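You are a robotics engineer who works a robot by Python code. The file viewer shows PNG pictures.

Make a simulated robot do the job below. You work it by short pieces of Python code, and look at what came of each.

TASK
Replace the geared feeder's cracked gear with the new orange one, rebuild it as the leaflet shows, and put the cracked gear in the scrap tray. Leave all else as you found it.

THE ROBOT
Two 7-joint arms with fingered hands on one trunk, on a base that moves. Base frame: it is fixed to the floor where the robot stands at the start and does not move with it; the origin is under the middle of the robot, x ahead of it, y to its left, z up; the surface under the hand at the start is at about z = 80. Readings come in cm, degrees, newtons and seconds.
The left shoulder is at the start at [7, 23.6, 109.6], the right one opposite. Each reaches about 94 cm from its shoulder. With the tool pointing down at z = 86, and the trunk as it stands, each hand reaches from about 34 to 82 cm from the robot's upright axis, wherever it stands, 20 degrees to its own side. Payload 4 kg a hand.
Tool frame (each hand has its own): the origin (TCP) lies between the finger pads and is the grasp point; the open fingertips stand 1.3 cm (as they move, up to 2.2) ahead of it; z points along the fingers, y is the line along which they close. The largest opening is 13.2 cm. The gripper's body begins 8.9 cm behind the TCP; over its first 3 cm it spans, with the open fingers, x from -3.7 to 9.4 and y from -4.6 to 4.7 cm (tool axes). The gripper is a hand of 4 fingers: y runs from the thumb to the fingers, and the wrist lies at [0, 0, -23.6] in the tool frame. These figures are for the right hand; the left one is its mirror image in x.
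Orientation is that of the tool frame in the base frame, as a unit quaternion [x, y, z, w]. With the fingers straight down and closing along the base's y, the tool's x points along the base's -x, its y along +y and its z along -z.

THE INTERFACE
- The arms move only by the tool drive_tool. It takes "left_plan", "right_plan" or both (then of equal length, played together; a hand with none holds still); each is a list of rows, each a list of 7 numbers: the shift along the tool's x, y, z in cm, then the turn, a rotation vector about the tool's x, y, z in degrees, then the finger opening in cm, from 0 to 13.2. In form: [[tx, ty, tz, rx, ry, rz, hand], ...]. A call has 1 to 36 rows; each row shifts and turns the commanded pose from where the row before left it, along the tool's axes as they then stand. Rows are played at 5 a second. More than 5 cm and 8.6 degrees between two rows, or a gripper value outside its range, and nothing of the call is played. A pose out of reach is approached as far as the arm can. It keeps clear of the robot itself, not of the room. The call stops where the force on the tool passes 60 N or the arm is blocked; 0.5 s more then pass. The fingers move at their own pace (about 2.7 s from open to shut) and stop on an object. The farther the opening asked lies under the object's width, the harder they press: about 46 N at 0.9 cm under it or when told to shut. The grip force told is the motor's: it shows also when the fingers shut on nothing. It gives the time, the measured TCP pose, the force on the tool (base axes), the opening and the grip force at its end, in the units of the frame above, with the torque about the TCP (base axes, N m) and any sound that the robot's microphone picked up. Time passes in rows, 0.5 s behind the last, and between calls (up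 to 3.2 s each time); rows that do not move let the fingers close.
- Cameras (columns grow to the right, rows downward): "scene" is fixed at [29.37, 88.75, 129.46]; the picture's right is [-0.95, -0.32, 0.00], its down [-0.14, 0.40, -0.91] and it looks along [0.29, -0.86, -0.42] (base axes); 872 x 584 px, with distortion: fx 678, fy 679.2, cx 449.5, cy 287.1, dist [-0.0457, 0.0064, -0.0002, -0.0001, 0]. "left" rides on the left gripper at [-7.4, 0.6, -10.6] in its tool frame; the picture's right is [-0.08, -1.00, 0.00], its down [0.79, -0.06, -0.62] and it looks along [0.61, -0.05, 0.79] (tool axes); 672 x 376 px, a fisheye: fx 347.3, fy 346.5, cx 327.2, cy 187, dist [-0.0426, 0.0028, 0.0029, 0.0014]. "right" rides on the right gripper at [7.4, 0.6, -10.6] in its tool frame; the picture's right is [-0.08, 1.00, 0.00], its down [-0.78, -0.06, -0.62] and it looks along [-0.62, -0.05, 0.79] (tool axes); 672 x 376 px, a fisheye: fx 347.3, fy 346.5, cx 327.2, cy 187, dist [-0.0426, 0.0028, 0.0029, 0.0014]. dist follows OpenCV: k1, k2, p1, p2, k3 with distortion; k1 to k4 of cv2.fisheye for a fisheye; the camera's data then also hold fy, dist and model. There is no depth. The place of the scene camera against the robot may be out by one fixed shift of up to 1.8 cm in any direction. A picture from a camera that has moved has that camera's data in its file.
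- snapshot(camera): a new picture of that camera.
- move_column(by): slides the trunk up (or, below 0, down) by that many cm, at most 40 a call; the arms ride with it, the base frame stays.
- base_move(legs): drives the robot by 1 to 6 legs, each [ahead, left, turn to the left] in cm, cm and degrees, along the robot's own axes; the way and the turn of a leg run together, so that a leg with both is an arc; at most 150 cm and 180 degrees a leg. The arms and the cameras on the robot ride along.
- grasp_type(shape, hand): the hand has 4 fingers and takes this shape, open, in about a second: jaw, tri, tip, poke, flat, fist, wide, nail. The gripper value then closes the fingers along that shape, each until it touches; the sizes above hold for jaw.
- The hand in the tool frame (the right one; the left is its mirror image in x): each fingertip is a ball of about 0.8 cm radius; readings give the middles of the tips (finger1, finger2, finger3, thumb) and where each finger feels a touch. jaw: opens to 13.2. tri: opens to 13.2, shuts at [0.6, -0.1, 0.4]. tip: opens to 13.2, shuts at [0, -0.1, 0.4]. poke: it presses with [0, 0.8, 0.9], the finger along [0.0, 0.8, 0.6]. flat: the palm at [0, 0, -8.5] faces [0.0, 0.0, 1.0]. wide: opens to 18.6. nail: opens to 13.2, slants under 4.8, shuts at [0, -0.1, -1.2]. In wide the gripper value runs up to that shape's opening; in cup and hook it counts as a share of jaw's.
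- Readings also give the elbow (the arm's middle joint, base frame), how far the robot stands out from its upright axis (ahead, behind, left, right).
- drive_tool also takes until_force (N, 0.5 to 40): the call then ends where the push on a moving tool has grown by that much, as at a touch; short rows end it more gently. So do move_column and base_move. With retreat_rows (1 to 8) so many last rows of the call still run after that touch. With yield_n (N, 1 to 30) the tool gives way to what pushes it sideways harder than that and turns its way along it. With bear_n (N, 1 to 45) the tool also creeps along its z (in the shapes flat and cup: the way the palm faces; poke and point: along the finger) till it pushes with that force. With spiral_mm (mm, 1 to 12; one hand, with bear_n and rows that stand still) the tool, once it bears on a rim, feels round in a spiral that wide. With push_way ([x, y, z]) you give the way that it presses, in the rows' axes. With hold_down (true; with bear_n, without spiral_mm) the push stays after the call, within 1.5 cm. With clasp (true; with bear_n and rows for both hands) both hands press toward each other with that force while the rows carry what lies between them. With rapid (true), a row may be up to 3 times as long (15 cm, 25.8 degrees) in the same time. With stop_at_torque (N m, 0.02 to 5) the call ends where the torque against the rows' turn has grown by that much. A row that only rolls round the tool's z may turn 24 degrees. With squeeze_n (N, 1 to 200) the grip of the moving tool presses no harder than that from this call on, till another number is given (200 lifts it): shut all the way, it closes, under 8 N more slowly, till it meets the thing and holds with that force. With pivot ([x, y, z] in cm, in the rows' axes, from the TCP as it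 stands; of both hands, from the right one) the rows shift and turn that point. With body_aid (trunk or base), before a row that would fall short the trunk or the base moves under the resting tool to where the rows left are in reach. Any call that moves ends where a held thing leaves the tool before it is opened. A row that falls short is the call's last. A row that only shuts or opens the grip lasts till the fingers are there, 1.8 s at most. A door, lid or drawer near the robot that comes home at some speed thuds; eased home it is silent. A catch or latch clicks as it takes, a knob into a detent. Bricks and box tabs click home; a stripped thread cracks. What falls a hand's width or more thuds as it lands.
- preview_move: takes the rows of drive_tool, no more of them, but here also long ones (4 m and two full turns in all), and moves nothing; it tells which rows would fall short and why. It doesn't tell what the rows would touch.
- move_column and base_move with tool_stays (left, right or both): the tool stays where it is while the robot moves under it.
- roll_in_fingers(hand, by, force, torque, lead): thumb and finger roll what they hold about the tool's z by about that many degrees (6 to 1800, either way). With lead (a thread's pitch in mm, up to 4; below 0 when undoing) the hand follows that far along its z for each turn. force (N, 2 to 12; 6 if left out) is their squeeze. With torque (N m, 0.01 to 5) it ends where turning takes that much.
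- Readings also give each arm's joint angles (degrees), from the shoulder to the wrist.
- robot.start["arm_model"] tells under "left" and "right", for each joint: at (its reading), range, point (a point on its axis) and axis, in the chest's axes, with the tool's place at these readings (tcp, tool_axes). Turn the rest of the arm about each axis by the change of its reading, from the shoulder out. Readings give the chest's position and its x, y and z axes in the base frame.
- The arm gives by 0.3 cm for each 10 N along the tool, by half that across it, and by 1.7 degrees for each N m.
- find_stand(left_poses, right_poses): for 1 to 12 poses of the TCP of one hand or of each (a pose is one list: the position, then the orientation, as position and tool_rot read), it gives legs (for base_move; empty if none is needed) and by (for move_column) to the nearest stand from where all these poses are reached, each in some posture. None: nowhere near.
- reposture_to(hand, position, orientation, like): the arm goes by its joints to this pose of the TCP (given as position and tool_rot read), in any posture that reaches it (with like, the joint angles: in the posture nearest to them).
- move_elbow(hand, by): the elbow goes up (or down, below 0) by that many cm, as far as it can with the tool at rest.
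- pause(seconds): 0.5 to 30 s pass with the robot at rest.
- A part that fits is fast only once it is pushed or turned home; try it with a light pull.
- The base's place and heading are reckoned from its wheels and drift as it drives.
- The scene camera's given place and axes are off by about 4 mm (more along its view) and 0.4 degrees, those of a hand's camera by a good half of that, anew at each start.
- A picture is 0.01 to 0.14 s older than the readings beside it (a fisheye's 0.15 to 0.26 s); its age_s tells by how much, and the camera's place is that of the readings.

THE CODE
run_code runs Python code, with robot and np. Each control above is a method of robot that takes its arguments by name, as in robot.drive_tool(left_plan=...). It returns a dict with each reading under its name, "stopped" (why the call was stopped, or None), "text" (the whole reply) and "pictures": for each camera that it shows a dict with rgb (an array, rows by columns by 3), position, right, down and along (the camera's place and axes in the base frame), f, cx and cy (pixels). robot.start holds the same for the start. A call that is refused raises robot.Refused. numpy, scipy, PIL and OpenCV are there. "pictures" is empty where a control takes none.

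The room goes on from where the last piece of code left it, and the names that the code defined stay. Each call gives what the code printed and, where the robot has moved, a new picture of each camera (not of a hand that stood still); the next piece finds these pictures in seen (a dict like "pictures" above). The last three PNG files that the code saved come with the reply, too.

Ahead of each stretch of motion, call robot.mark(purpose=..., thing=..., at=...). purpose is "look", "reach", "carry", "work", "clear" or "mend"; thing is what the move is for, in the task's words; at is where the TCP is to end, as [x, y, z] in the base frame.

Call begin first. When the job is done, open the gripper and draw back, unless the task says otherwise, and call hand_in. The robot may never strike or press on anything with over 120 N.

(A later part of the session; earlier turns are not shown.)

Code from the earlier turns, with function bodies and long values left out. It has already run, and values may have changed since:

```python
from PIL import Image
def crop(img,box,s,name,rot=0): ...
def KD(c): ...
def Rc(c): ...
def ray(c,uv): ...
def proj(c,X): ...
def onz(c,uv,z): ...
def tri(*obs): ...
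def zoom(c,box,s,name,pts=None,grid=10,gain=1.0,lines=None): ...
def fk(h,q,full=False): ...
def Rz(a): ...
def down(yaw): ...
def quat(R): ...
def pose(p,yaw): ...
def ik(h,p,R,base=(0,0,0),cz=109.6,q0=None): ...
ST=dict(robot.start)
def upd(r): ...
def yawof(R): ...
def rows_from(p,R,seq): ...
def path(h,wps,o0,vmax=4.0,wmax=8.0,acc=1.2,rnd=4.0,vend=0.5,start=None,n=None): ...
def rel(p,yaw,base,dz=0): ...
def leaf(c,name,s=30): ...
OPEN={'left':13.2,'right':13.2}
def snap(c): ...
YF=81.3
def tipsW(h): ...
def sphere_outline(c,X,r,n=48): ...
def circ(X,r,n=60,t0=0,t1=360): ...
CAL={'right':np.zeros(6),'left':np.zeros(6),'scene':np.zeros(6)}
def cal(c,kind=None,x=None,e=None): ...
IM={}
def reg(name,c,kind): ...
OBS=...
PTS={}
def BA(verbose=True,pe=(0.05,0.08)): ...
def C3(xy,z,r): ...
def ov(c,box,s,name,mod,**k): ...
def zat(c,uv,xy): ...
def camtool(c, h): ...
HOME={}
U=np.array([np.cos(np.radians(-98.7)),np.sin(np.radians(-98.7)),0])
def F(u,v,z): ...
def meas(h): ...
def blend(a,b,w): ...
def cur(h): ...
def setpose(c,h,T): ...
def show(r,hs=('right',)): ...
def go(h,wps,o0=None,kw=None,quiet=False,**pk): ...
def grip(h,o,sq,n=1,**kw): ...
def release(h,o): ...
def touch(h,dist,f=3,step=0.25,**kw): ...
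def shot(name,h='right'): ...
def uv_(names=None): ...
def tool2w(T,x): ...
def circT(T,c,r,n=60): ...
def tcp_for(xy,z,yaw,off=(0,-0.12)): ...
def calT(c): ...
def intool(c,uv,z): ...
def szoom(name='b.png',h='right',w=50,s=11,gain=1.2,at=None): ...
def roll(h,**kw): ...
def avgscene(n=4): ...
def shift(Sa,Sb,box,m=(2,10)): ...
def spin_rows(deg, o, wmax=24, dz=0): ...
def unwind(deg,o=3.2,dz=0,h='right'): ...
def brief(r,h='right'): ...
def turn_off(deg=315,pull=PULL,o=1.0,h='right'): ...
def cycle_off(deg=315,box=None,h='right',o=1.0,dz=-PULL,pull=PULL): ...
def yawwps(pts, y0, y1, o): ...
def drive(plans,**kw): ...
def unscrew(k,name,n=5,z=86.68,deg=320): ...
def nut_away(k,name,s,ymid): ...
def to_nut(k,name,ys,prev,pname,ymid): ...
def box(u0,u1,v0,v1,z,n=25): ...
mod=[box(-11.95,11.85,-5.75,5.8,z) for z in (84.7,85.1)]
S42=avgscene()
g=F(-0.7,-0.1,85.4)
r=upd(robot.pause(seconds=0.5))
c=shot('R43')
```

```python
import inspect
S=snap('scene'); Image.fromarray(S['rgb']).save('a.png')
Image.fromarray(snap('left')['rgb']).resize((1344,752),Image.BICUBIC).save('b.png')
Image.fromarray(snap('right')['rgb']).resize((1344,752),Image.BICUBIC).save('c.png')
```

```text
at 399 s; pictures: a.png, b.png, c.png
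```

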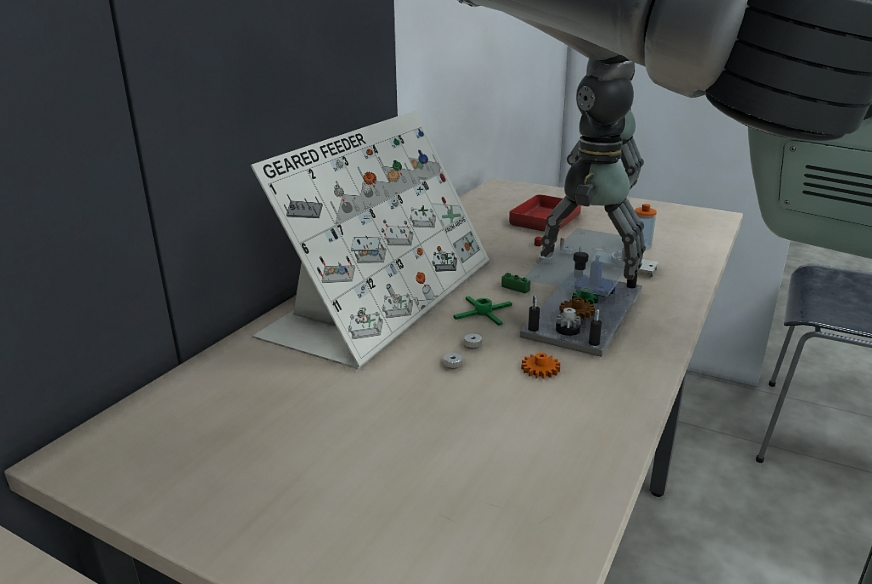

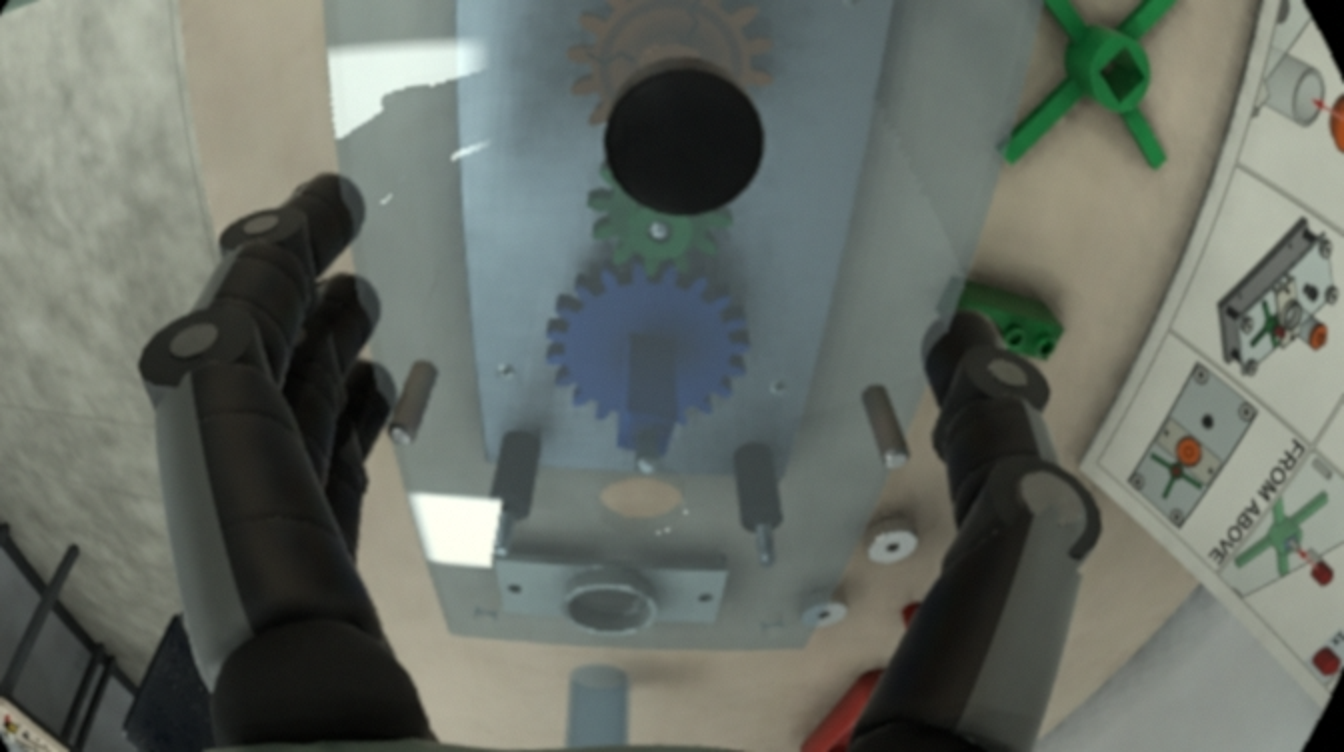

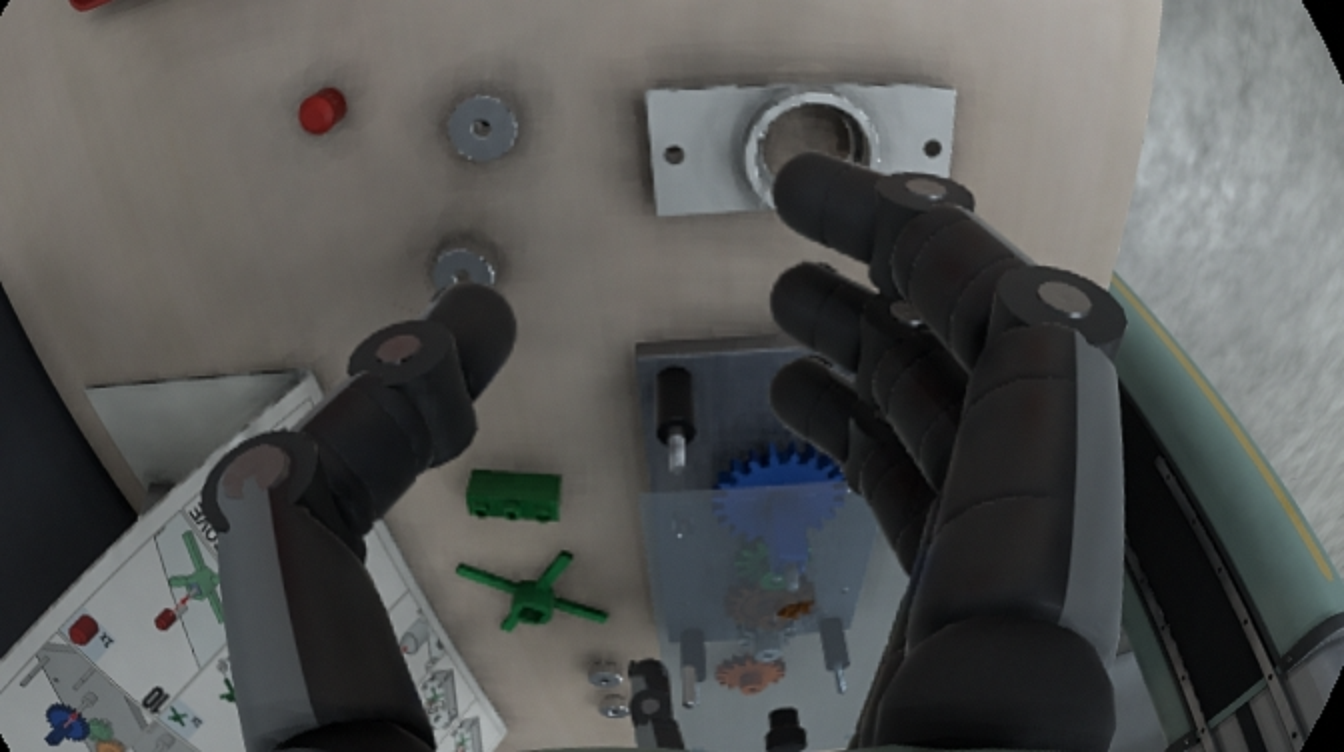

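```python
gl=F(-42,10,91.0)
gh=tcp_for(F(-4.4,0.03,0)[:2],88.6,YF)
print(gl,gh)
pL,RL=cur('left'); pR,RR=cur('right')
wl=[(F(-8,1.0,91.0),RL,10.5),(gl,RL,10.5)]
rowsL=path('left',wl,10.5,vmax=3.5,acc=0.8,rnd=5)
print(len(rowsL))
wr=[(gh+[0,0,3.4]+U*3,down(YF),3.0),(gh,down(YF),2.8)]
rowsR=path('right',wr,13.2,vmax=3.0,acc=0.8,rnd=3)
print(len(rowsR))
n=max(len(rowsL),len(rowsR)+4)
rowsL=rowsL+[[0,0,0,0,0,0,10.5]]*(n-len(rowsL))
rowsR=[[0,0,0,0,0,0,13.2-2.5*(i+1)] for i in range(n-len(rowsR))]+path('right',wr,3.2,vmax=3.0,acc=0.8,rnd=3)
for i,rw in enumerate(rowsR): rw[6]=max(rw[6],2.8)
print(robot.preview_move(left_plan=rowsL,right_plan=rowsR)['text'])
# separation along the way
a,b=pL.copy(),pR.copy()
for l,r_ in zip(rowsL,rowsR):
    a=a+RL@np.array(l[:3]); b=b+RR@np.array(r_[:3]); print(np.round([(a-F(0,0,0))@U,(b-F(0,0,0))@U,a[2],b[2],r_[6]],1),end=' | ')
```

```text
[55.84 31.7  91.  ] [40.18 -3.94 88.6 ]
16
12
every row is in reach
left fingertips at the last pose, as now bent (base frame): [[49.7, 35.0, 90.3], [49.3, 32.7, 90.3], [49.0, 30.5, 90.3], [62.4, 30.7, 90.4]]
right fingertips at the last pose, as now bent (base frame): [[36.6, -5.7, 88.0], [37.0, -3.5, 87.9], [37.3, -1.2, 88.0], [43.5, -4.4, 88.1]]
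[-1.6 22.  90.1 94.  10.7] | [-3.3 22.  90.3 94.   8.2] | [-5.6 22.  90.7 94.   5.7] | [-8.7 22.  90.9 94.   3.2] | [-11.9  21.   91.   93.9   3.2] | [-15.1  19.3  91.   93.8   3.2] | [-18.4  16.8  91.   93.5   3.2] | [-21.6  13.9  91.   93.3   3.1] | [-24.8  11.   91.   93.    3.1] | [-28.1   8.1  91.   92.8   3.1] | [-31.3   5.1  91.   92.6   3.1] | [-34.5   2.2  91.   92.3   3. ] | [-37.4  -0.6  91.   91.9   3. ] | [-39.7  -2.7  91.   90.5   2.9] | [-41.2  -3.8  91.   89.3   2.8] | [-42.   -4.4  91.   88.6   2.8] |
at 399 s; pictures: scene
```

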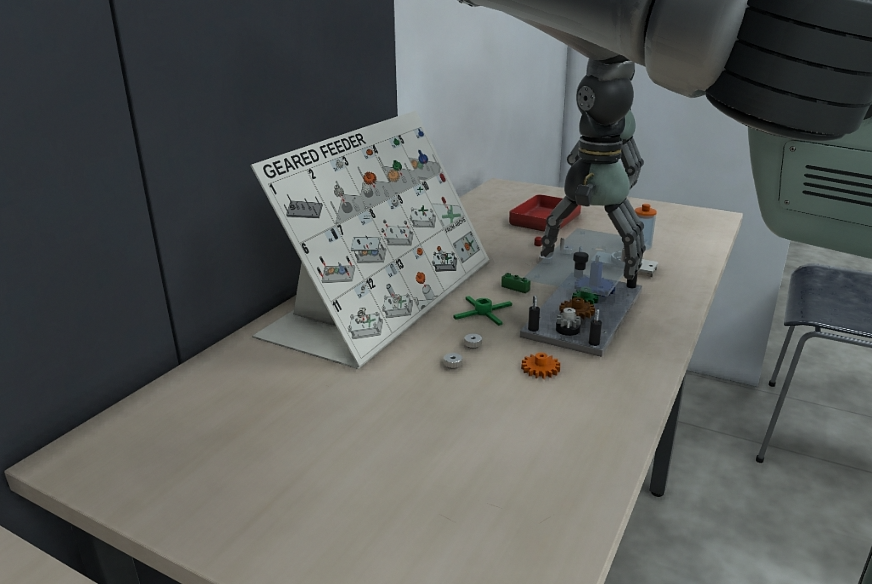

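```python
robot.mark(purpose='carry',thing='clear cover',at=list(gl))
r=go('left',wl,o0=10.5,vmax=3.5,acc=0.8,rnd=5)
if r['stopped'] is None:
    robot.mark(purpose='reach',thing='cracked gear',at=[gh[0],gh[1],84.8])
    r=upd(robot.grasp_type(shape='tip',hand='right')); OPEN['right']=13.2
    rowsR=path('right',wr,3.2,vmax=3.0,acc=0.8,rnd=3)
    for rw in rowsR: rw[6]=2.8
    r=drive({'right':rowsR}); show(r)
    r=upd(robot.pause(seconds=0.5))
    c=shot('R44'); c2=shot('L14','left')
    ov(c,(200,20,460,260),4.5,'a.png',[C3(F(-4.4,0.03,0),84.6,0.8),C3(F(-4.4,0.03,0),83.25,2.65)],gain=1.4)
```

```text
t 402.9 stopped: None
  left [55.71 31.7  91.09] yaw 81.1 | cmd [55.82 31.7  91.02] 81.2 [0.04 0.02] F [-0.3, 0.2, -3.1] T [0.02, 0.01, -0.03] open 11.74 grip 18.1
   q [117.5, 67.8, -126.9, 127.5, -75.1, 1.0, -19.6] tips [[-2.3, 6.5, 0.62], [-0.03, 6.49, 0.58], [2.29, 6.54, 0.6], [-0.01, -6.72, 0.47]]
    left_touch [[-2.3, 5.84, 0.62], [-0.07, 5.9, 0.5], [2.31, 5.91, 0.65], [-0.03, -6.11, 0.43]]
t 407.3 stopped: None
  right [39.99 -3.84 88.53] yaw 81.2 | cmd [40.15 -3.92 88.59] 81.3 [-0.01 -0.01] F [-0.4, -0.1, -0.2] T [0.02, 0.01, -0.02] open 2.65 grip 0.1
   q [103.1, 17.0, -113.0, 120.6, -67.3, 1.2, -2.7] tips [[2.32, 10.16, -1.2], [-0.04, 2.06, 0.42], [-2.24, 10.03, -0.98], [0.04, -2.37, 0.42]]
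    left_touch [[-2.29, 5.89, 0.56], [-0.01, 5.95, 0.51], [2.34, 5.88, 0.62], [-0.02, -6.1, 0.41]]
at 408 s; pictures: scene, right, left, a.png
```

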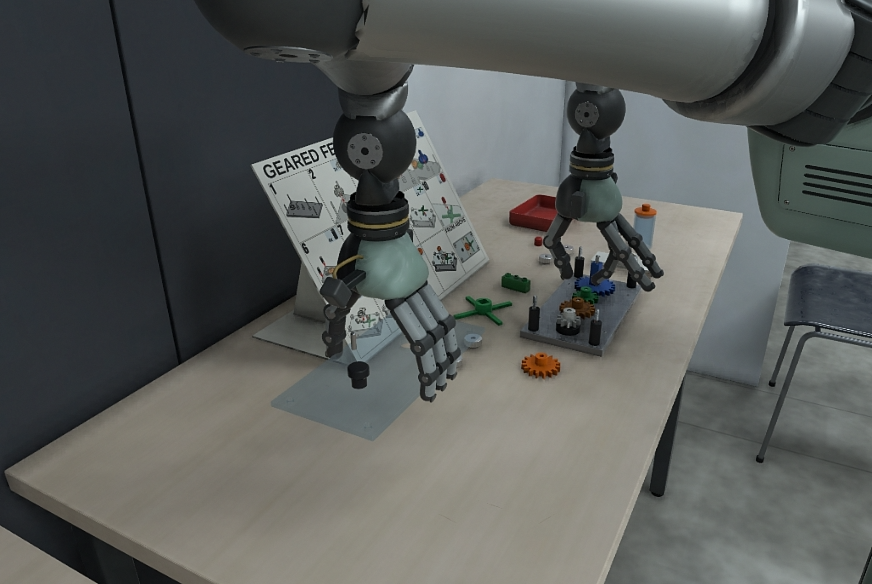

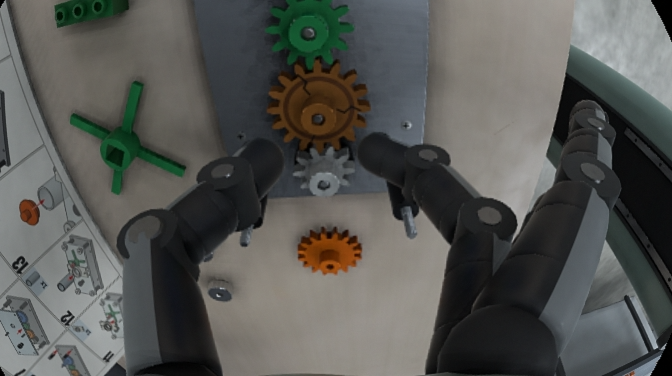

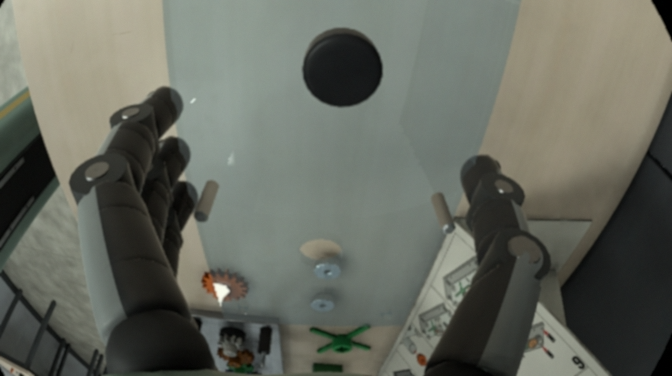

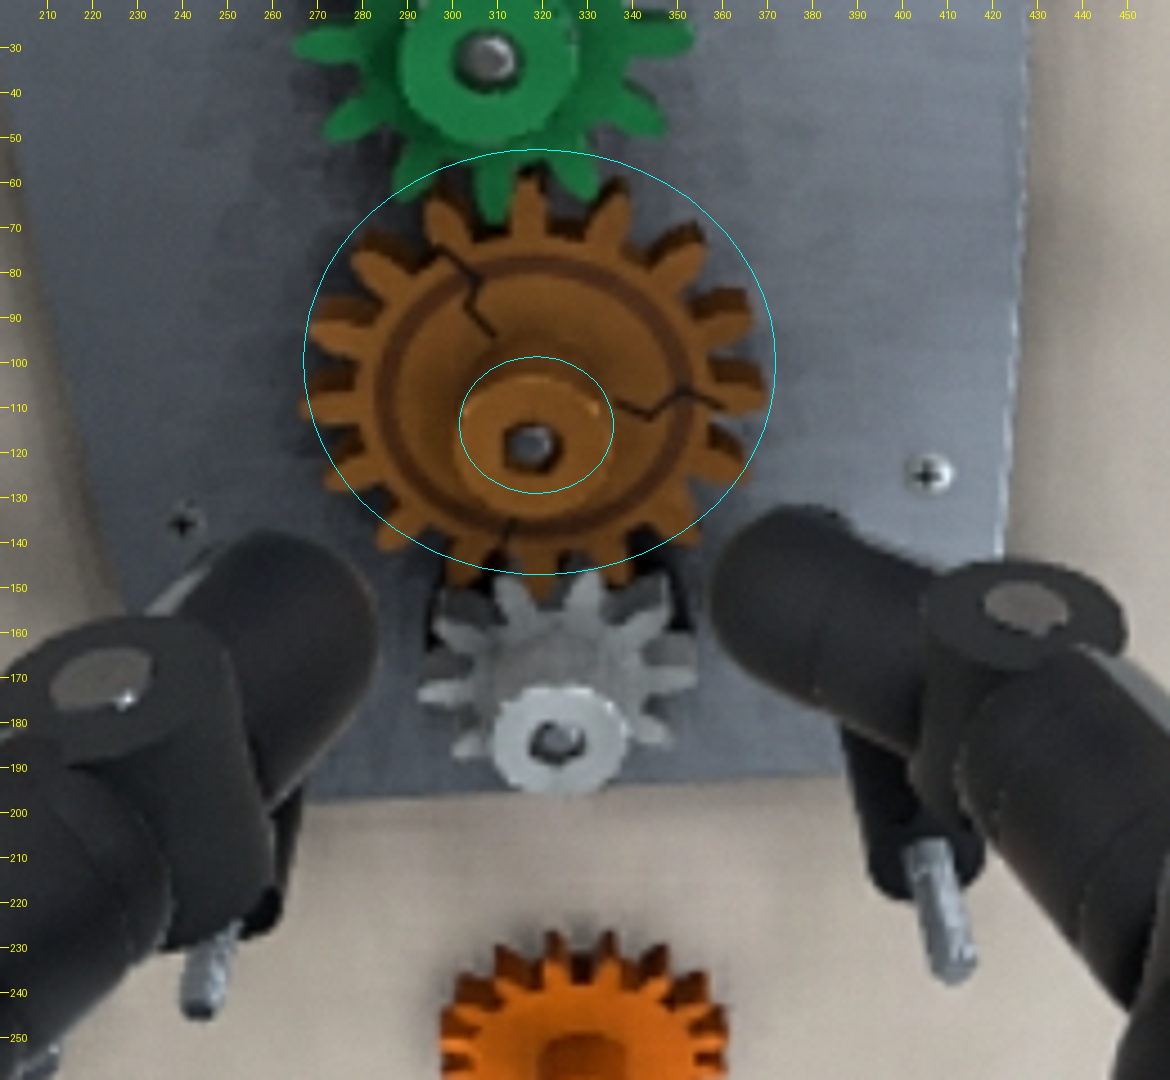

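```python
c=IM['R44']
zoom(c,(255,45,385,205),7,'a.png',gain=1.6)
zoom(c,(255,0,365,75),9,'b.png',gain=1.6)
S=avgscene(); IM['S2']=S; S['kind']='scene'
zoom(S,(515,245,645,385),8,'c.png',gain=1.5)
print({k:list(v.keys()) for k,v in OBS.items()})
print({k:np.round(v,2) for k,v in PTS.items()})
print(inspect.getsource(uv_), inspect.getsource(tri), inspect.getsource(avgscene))
```

```text
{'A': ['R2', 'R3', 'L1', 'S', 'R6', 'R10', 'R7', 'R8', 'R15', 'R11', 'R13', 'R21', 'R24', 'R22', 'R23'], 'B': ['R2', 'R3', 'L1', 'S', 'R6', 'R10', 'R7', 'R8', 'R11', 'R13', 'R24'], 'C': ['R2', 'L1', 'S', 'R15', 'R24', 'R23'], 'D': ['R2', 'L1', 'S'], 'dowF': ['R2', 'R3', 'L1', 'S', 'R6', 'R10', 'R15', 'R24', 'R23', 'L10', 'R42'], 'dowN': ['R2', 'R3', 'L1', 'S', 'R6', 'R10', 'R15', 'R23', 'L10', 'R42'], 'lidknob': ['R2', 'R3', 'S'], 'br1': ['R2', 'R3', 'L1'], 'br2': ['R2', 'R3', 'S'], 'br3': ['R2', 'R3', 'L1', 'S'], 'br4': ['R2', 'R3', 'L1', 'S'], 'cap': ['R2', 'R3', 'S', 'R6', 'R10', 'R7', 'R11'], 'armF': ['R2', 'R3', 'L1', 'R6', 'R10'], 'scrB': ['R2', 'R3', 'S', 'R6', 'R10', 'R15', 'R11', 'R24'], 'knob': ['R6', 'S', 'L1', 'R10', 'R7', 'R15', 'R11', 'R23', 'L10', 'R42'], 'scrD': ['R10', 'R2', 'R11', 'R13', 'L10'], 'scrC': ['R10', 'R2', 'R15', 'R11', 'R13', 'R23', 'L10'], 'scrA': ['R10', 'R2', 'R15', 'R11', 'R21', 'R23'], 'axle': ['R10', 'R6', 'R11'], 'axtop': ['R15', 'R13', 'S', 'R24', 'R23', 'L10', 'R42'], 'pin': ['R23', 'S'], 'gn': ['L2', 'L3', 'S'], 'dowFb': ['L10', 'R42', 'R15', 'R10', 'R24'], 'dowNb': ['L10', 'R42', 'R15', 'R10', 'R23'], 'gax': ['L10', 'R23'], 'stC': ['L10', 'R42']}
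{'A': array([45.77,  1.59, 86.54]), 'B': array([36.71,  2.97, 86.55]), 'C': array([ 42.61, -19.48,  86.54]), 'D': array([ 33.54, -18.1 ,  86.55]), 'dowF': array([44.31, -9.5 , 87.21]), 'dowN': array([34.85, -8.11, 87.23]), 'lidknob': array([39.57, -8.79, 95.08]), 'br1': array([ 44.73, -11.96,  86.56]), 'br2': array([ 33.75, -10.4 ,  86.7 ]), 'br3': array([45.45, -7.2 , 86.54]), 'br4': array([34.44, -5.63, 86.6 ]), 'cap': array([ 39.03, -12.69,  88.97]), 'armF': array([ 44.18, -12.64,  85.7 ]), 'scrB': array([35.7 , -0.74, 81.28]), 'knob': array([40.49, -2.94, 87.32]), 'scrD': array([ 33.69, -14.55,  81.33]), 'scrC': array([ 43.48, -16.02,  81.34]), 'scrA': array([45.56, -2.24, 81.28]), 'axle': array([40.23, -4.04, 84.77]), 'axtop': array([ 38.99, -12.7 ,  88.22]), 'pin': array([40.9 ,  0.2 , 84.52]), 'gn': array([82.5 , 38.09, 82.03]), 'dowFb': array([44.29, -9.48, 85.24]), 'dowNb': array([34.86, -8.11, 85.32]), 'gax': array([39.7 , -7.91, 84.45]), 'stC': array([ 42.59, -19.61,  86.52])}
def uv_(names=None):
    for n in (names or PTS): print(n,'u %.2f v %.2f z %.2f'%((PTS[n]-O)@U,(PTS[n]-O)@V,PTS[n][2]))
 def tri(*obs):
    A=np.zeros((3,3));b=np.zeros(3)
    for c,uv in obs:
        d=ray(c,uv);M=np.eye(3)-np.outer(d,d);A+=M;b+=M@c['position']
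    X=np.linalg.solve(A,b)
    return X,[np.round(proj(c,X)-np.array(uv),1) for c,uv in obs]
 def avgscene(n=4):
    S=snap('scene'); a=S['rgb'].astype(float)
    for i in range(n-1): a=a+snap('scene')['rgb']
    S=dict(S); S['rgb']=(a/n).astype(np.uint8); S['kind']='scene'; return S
at 408 s; pictures: a.png, b.png, c.png
```

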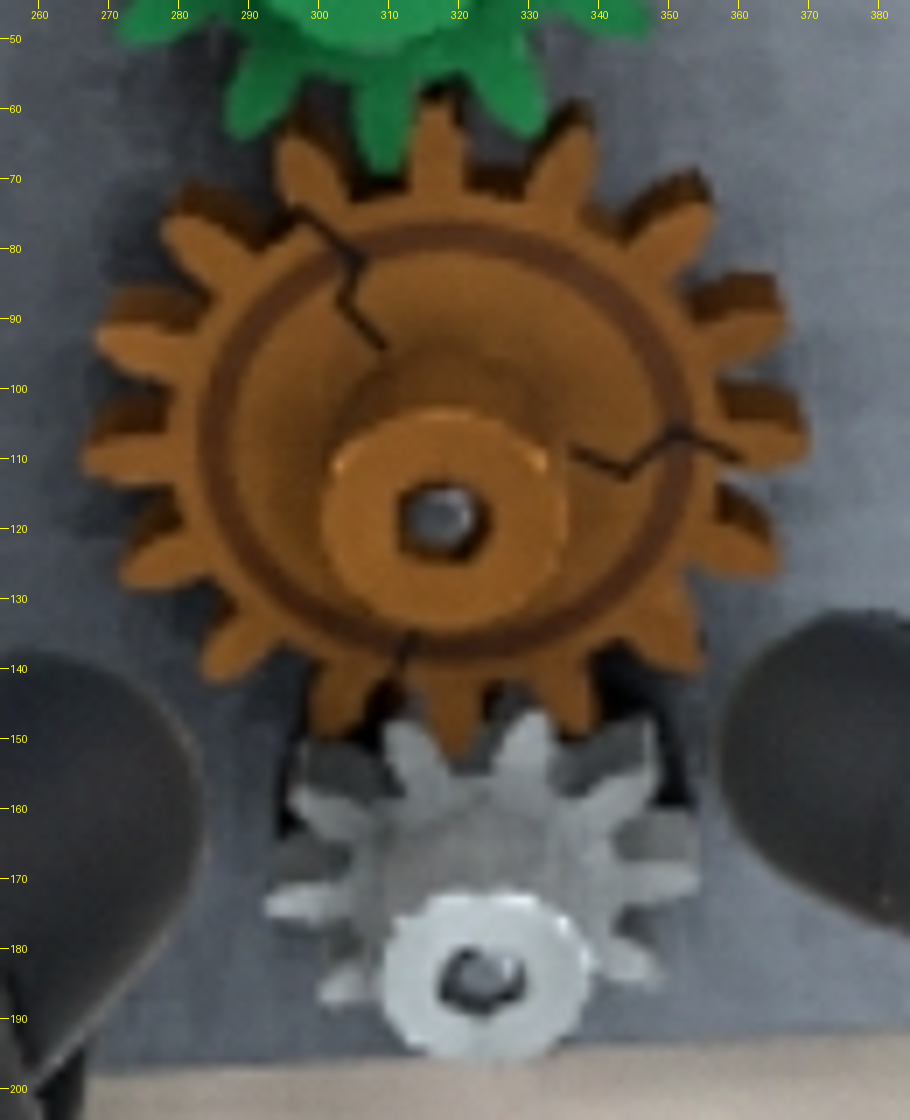

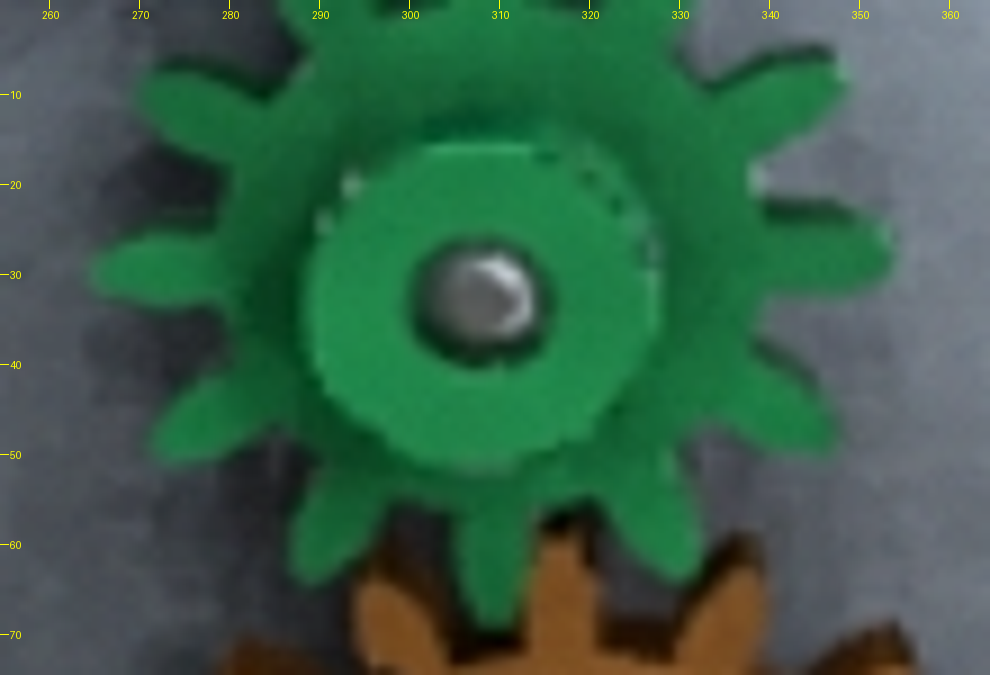

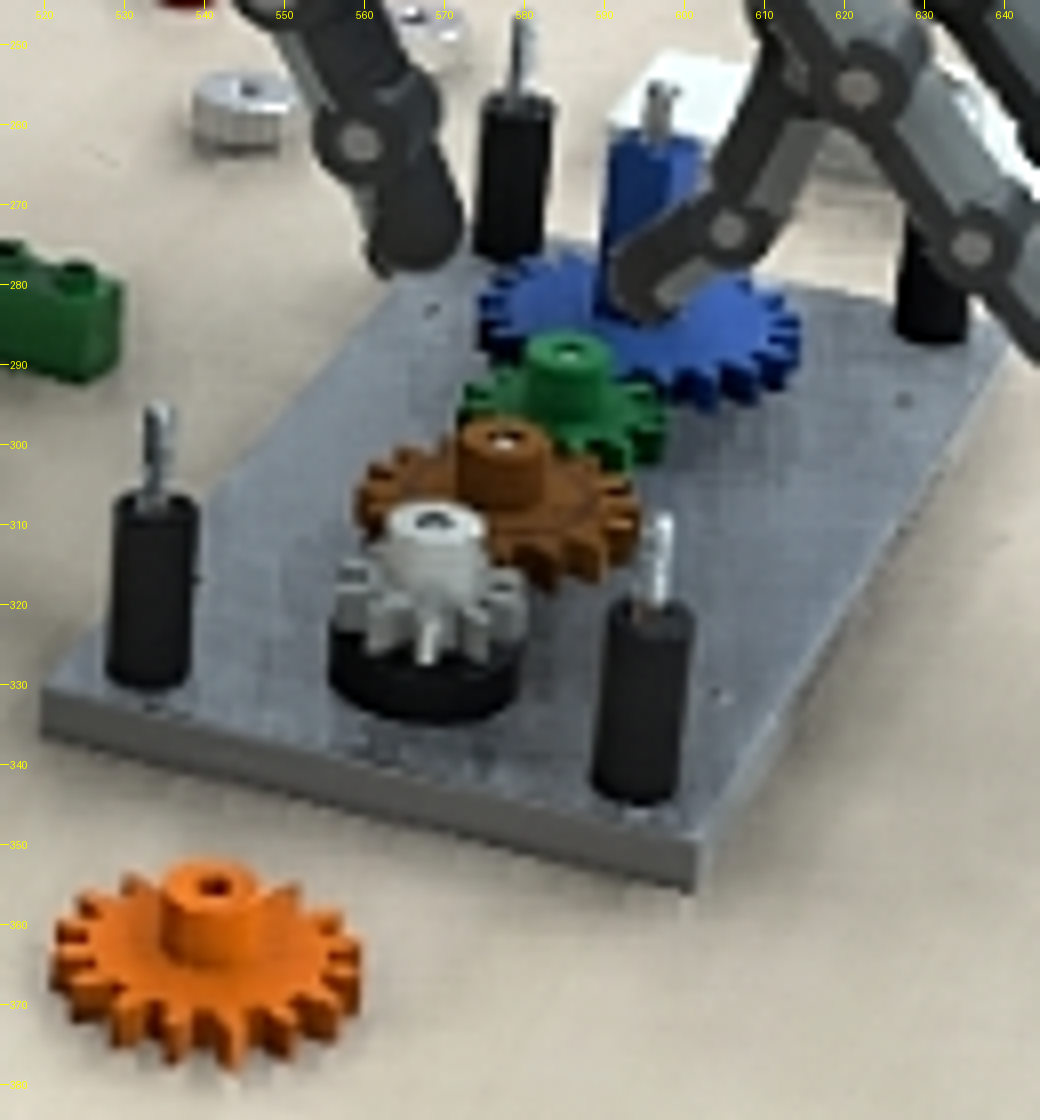

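```python
OBS['axle']={'R44':(317.5,118.7),'S':(577.6,299.2)}
OBS['pin']={'R44':(323.3,184.4),'S':(569,309.4)}
OBS['gax']={'R44':(308,33),'S':(585.7,288.3),'L10':OBS['gax']['L10']}
OBS['scrA']['R44']=(240,136); OBS['scrB']['R44']=(406,124.6)
OBS['stA']={'R44':(244.3,240.5),'S':(534.5,295.3)}; OBS['stB']={'R44':(411.5,233.5),'S':(597.3,309.0)}
BA(False); uv_(['axle','pin','gax','axtop','stA','stB','A','B']); print(IM['R44']['err'])
c=IM['R44']; cc=cal(c)
tips=np.array([(316.8,59.5),(336.8,62.8),(355,73),(366.5,89.7),(370,107.8),(365.3,125),(354.3,139.7),(338.3,149),(319.7,152.7),(301,149.6),(284.4,141.4),(271.7,127.5),(266,110.6),(268,92.6),(278.3,76.6),(295.8,64.4)])
def fitgear(cc,tips,z,n=16):
    P=onz(cc,tips,z)[:,:2]; 
    from scipy.optimize import least_squares
    s=least_squares(lambda x:np.linalg.norm(P-x[:2],axis=1)-x[2],np.r_[P.mean(0),2.6]); ce=s.x[:2]
    a=np.arctan2(*(P-ce).T[::-1]); ph=np.degrees(np.angle(np.exp(1j*n*a).sum()))/n
    return ce,s.x[2],ph,np.abs(s.fun).max()
for z in (83.0,83.25,83.5): print(z,fitgear(cc,tips,z))
print(PTS['axle'],intool(c,(317.5,118.7),PTS['axle'][2]),c['tool'][0])
gt=np.array([(347.8,8.5),(353.6,28),(346.8,47.8),(330.6,63.3),(309.3,69.3),(288.3,63.8),(272,49),(264.3,29.8),(269.7,9.8)])
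print('green',fitgear(cc,gt,83.25,12))
pt=np.array([(311.5,148),(331,146.3),(347.5,154.5),(354,170),(348,184),(301,187.5),(292.3,174),(296.3,158)])
print('pinion',fitgear(cc,pt,83.25,10))
```

```text
axle u -4.64 v 0.01 z 84.45
pin u -8.57 v 0.04 z 84.50
gax u -0.41 v 0.06 z 84.47
axtop u 4.42 v 0.06 z 88.24
stA u -10.59 v 4.56 z 86.53
stB u -10.63 v -4.56 z 86.57
A u -10.73 v 4.61 z 86.55
B u -10.72 v -4.56 z 86.56
[ 0.07 -0.06 -0.02  0.05  0.05  0.02]
83.0 (array([40.36, -3.57]), np.float64(2.6884440076777456), np.float64(11.089603821949316), np.float64(0.026980077487834375))
83.25 (array([40.33, -3.68]), np.float64(2.6471242939447985), np.float64(11.08960382194995), np.float64(0.026565410456211858))
83.5 (array([40.3 , -3.79]), np.float64(2.605804580211845), np.float64(11.089603821950414), np.float64(0.026150743421725853))
[40.31 -3.71 84.45] [-0.29 -0.28  4.14] [40.09 -3.9  88.59]
green (array([39.76, -7.87]), np.float64(2.0369949894550805), np.float64(-12.852639470318293), np.float64(0.03180910846639273))
pinion (array([40.97,  0.2 ]), np.float64(1.737169074166887), np.float64(-8.585433007179745), np.float64(0.048043503775775154))
at 408 s; pictures: none, as the robot has not moved
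```

```python
c=IM['R44']; T=c['tool']; d=intool(c,(317.5,118.7),84.46)
p,R=cur('right')
axT=T[0]+T[1]@np.array([d[0],d[1],0]); print(axT,PTS['axle'])
AX=(axT[:2]+PTS['axle'][:2])/2
g=tcp_for(AX,85.2,YF)
r=go('right',[(g+[0,0,1.5],down(YF),2.6),(g,down(YF),2.5)],vmax=1.5,rnd=1.0,kw=dict(until_force=3))
if r['stopped'] is None: r=touch('right',0.7,1.5,0.15)
r=upd(robot.pause(seconds=0.5)); brief(r)
c=shot('R45'); ov(c,(240,80,420,260),6,'a.png',[C3(AX,84.46,0.8),C3(AX,83.27,2.65)],gain=1.5)
```

```text
[40.42 -3.65 88.59] [40.31 -3.71 84.45]
t 409.6 stopped: None
  right [40.26 -3.63 85.23] yaw 81.2 | cmd [40.25 -3.66 85.21] 81.3 [-0.01 -0.01] F [0.5, 0.8, -0.9] T [0.05, 0.0, -0.04] open 2.5 grip 0.1
   q [99.8, 15.2, -116.2, 117.9, -64.9, -2.4, -4.2] tips [[2.32, 10.16, -1.2], [-0.04, 2.06, 0.42], [-2.24, 10.03, -0.98], [-0.05, -2.31, 0.38]]
    left_touch [[-2.29, 5.87, 0.41], [0.05, 5.84, 0.55], [2.34, 5.91, 0.54], [-0.04, -6.04, 0.27]]
t 411.2 stopped: stopped in row 5 (right hand): the force on the tool changed by as much as was asked; the commanded pose now lies on the row's line, as far along as the tool got
  right [40.34 -3.68 84.61] yaw 81.2 | cmd [40.26 -3.66 84.62] 81.3 [-0.03 -0.02] F [-0.2, -1.0, 0.5] T [0.0, -0.02, 0.0] open 2.45 grip 0.2
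   q [99.1, 15.1, -116.6, 117.4, -64.6, -3.1, -4.5] tips [[2.32, 10.16, -1.2], [-0.04, 2.04, 0.5], [-2.24, 10.03, -0.98], [-0.01, -2.23, 0.41]]
    left_touch [[-2.34, 5.88, 0.47], [-0.01, 5.81, 0.52], [2.33, 5.93, 0.55], [-0.06, -6.07, 0.32]]
    right_touch [None, [-0.31, 1.91, 1.42], None, [0.11, -2.49, 1.51]]
t 411.8 None p [40.29, -3.68, 84.61] cmd [40.26 -3.66 84.62] Fmean [0.07, -0.41, 1.12] F [-0.2, 0.4, 1.8] T [-0.02, -0.04, 0.03] grip 0.0 touch [None, [-0.24, 1.87, 1.51], None, [0.05, -2.47, 1.48]] j7 -4.5
at 412 s; pictures: scene, right, a.png
```

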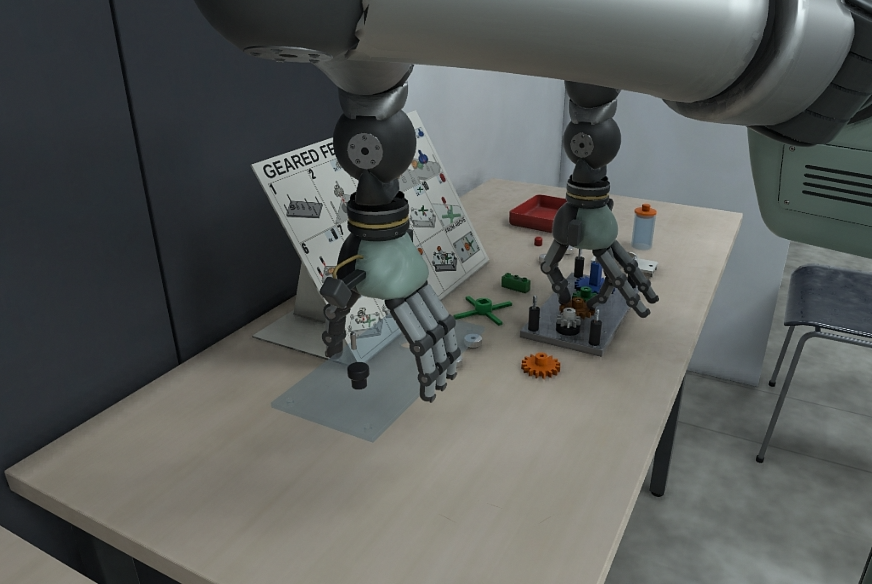

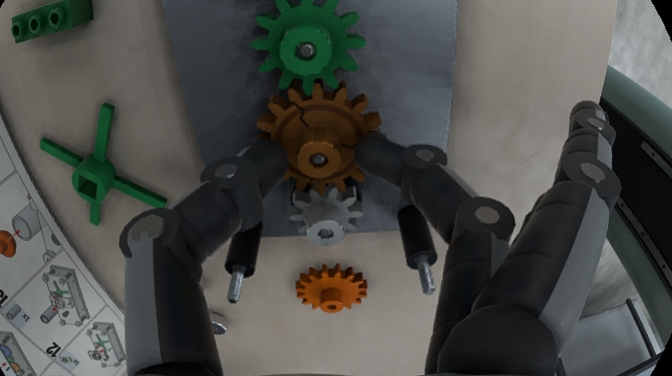

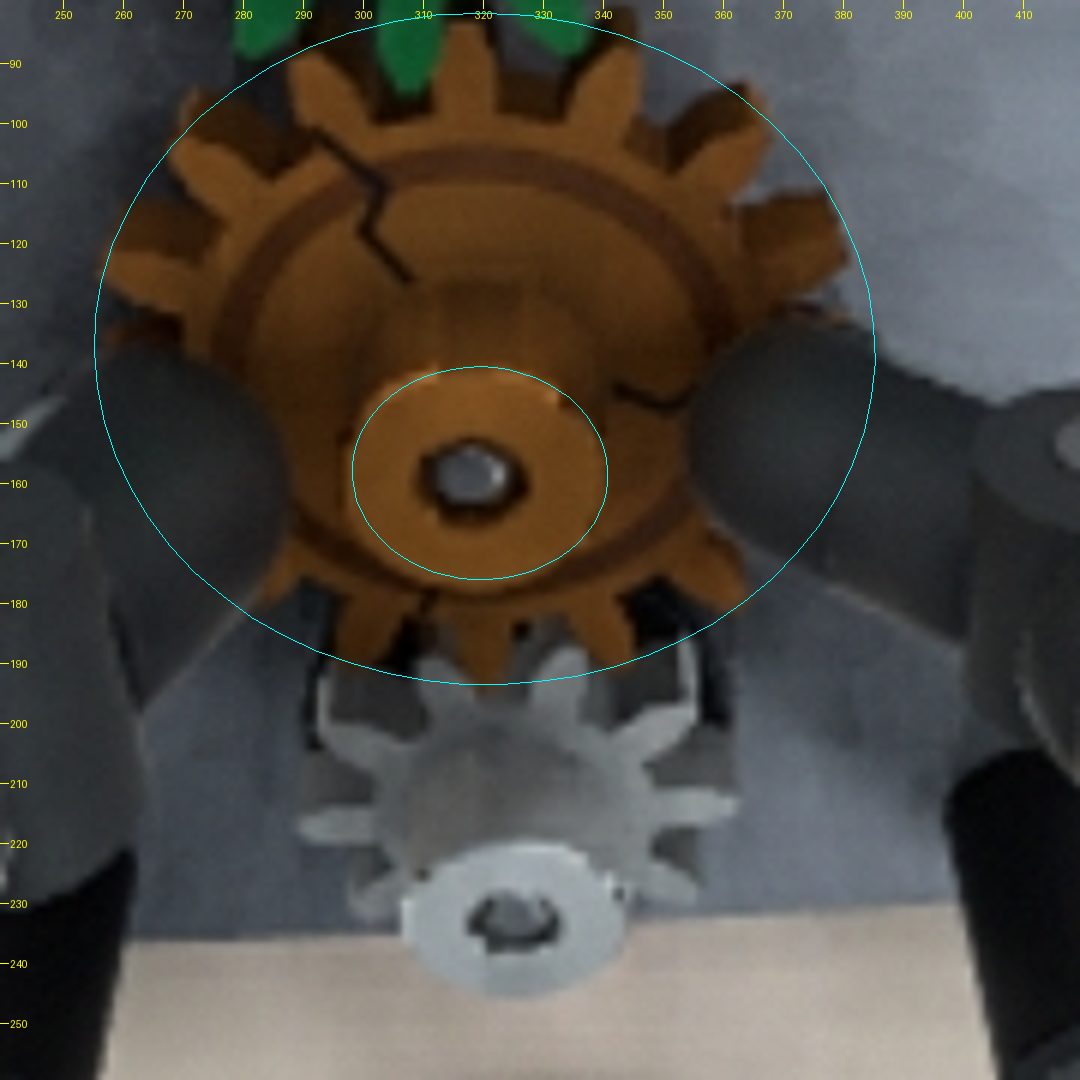

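```python
robot.mark(purpose='work',thing='cracked gear',at=[40.26,-3.66,87.5])
r=drive({'right':[[0,0,-0.05,0,0,0,0.4],[0,0,0,0,0,0,0.4],[0,0,0,0,0,0,0.4]]},squeeze_n=10); show(r)
HOME['gear']=cur('right')
c=shot('R46'); zoom(c,(240,80,420,260),5,'a.png',gain=1.5)
if ST['right_finger_force']>6:
    r=drive({'right':[[0,0,-0.25,0,0,0,0.4]]+[[0,0,-0.45,0,0,0,0.4]]*6},until_force=6); show(r)
    r=upd(robot.pause(seconds=0.5)); brief(r)
    c=shot('R47'); zoom(c,(240,60,420,260),5,'b.png',gain=1.5)
    szoom('c.png',w=60,s=8,at=[40.3,-3.7,85])
```

```text
t 412.9 stopped: None
  right [40.34 -3.68 84.63] yaw 81.2 | cmd [40.28 -3.66 84.66] 81.3 [-0.04 -0.03] F [-0.1, -0.8, 0.0] T [0.01, -0.03, 0.04] open 1.59 grip 9.8
   q [99.1, 15.1, -116.6, 117.4, -64.6, -3.0, -4.5] tips [[2.21, 9.6, -0.71], [0.03, 1.3, 0.44], [-2.31, 9.58, -0.6], [0.01, -1.59, 0.31]]
    left_touch [[-2.29, 5.94, 0.48], [-0.04, 5.86, 0.44], [2.29, 5.89, 0.56], [0.02, -6.08, 0.29]]
    right_mean force [-0.03, -0.11, 0.2]
    right_touch [None, [-0.09, 0.79, 0.4], None, [0.04, -1.04, 0.4]]
t 414.8 stopped: None
  right [40.18 -3.72 87.61] yaw 81.2 | cmd [40.26 -3.67 87.61] 81.3 [-0.05 -0.04] F [0.3, 0.2, -0.8] T [-0.03, -0.01, 0.0] open 1.58 grip 9.7
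   q [102.1, 16.1, -113.9, 119.8, -66.6, 0.2, -2.9] tips [[2.34, 7.79, 0.4], [0.03, 1.3, 0.44], [-2.34, 7.68, 0.42], [0.01, -1.59, 0.31]]
    left_touch [[-2.28, 5.88, 0.44], [-0.04, 5.98, 0.46], [2.31, 5.85, 0.58], [0.03, -6.09, 0.23]]
    right_touch [None, [-0.07, 0.82, 0.4], None, [-0.05, -1.04, 0.43]]
t 415.3 None p [40.29, -3.6, 87.74] cmd [40.26 -3.67 87.61] Fmean [0.21, -0.32, -0.38] F [0.1, -0.5, -0.6] T [0.01, 0.0, -0.02] grip 9.6 touch [None, [-0.05, 0.79, 0.41], None, [0.01, -0.93, 0.39]] j7 -2.9
at 415 s; pictures: scene, right, a.png, b.png, c.png
```

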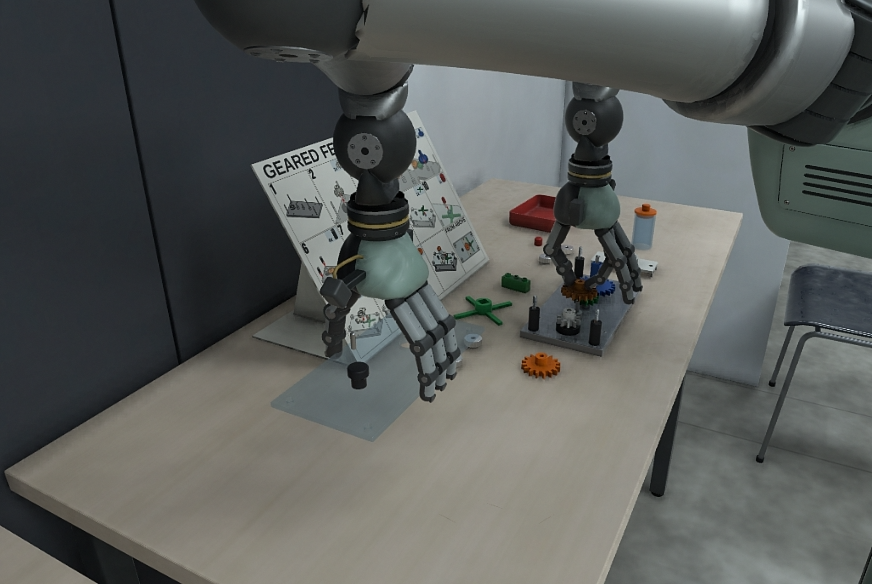

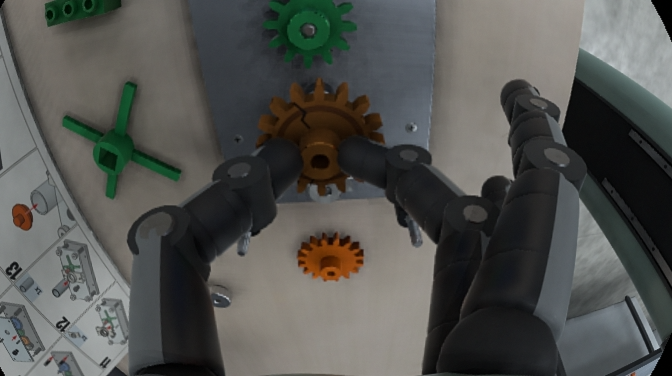

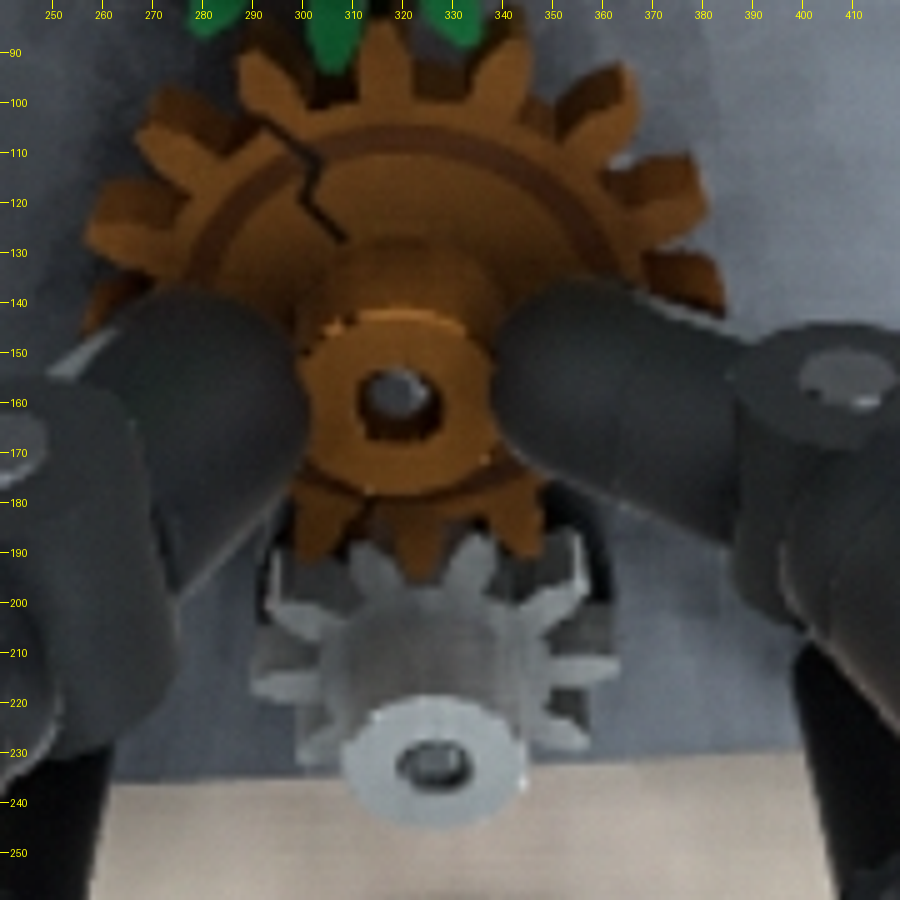

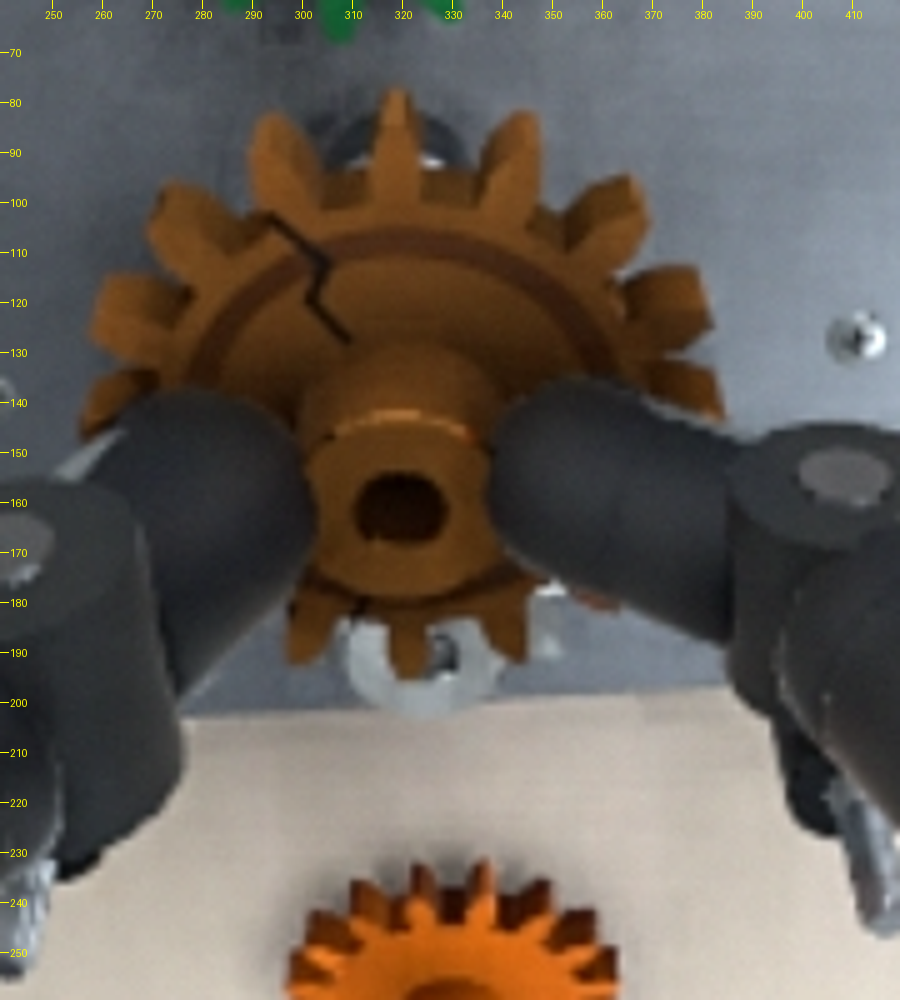

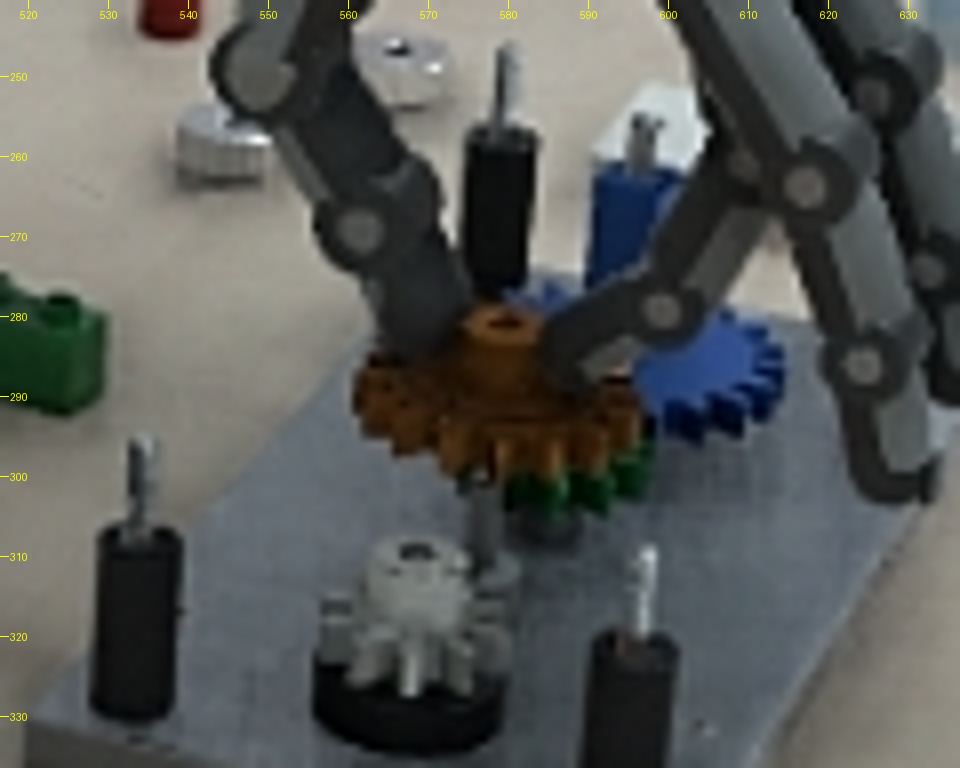

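```python
zoom(IM['S2'],(495,180,665,270),7,'a.png',gain=1.5)
for n,f in (('RDp','b.png'),('RC','c.png')):
    Image.fromarray(IM[n]['rgb']).resize((1008,564),Image.BICUBIC).save(f)
p,R=cur('right')
for xy in [(53.5,-50),(52,-49),(51,-48.5)]:
  for yaw in (YF,60):
    rows=rows_from(p,R,[(np.array([*xy,91.]),down(yaw),0.4),(np.array([*xy,83.0]),down(yaw),0.4)])
    print(xy,yaw,robot.preview_move(right_plan=rows)['text'].split('\n')[0][:300])
```

```text
(53.5, -50) 81.3 every row is in reach
(53.5, -50) 60 every row is in reach
(52, -49) 81.3 every row is in reach
(52, -49) 60 every row is in reach
(51, -48.5) 81.3 every row is in reach
(51, -48.5) 60 every row is in reach
at 415 s; pictures: scene, a.png, b.png, c.png
```

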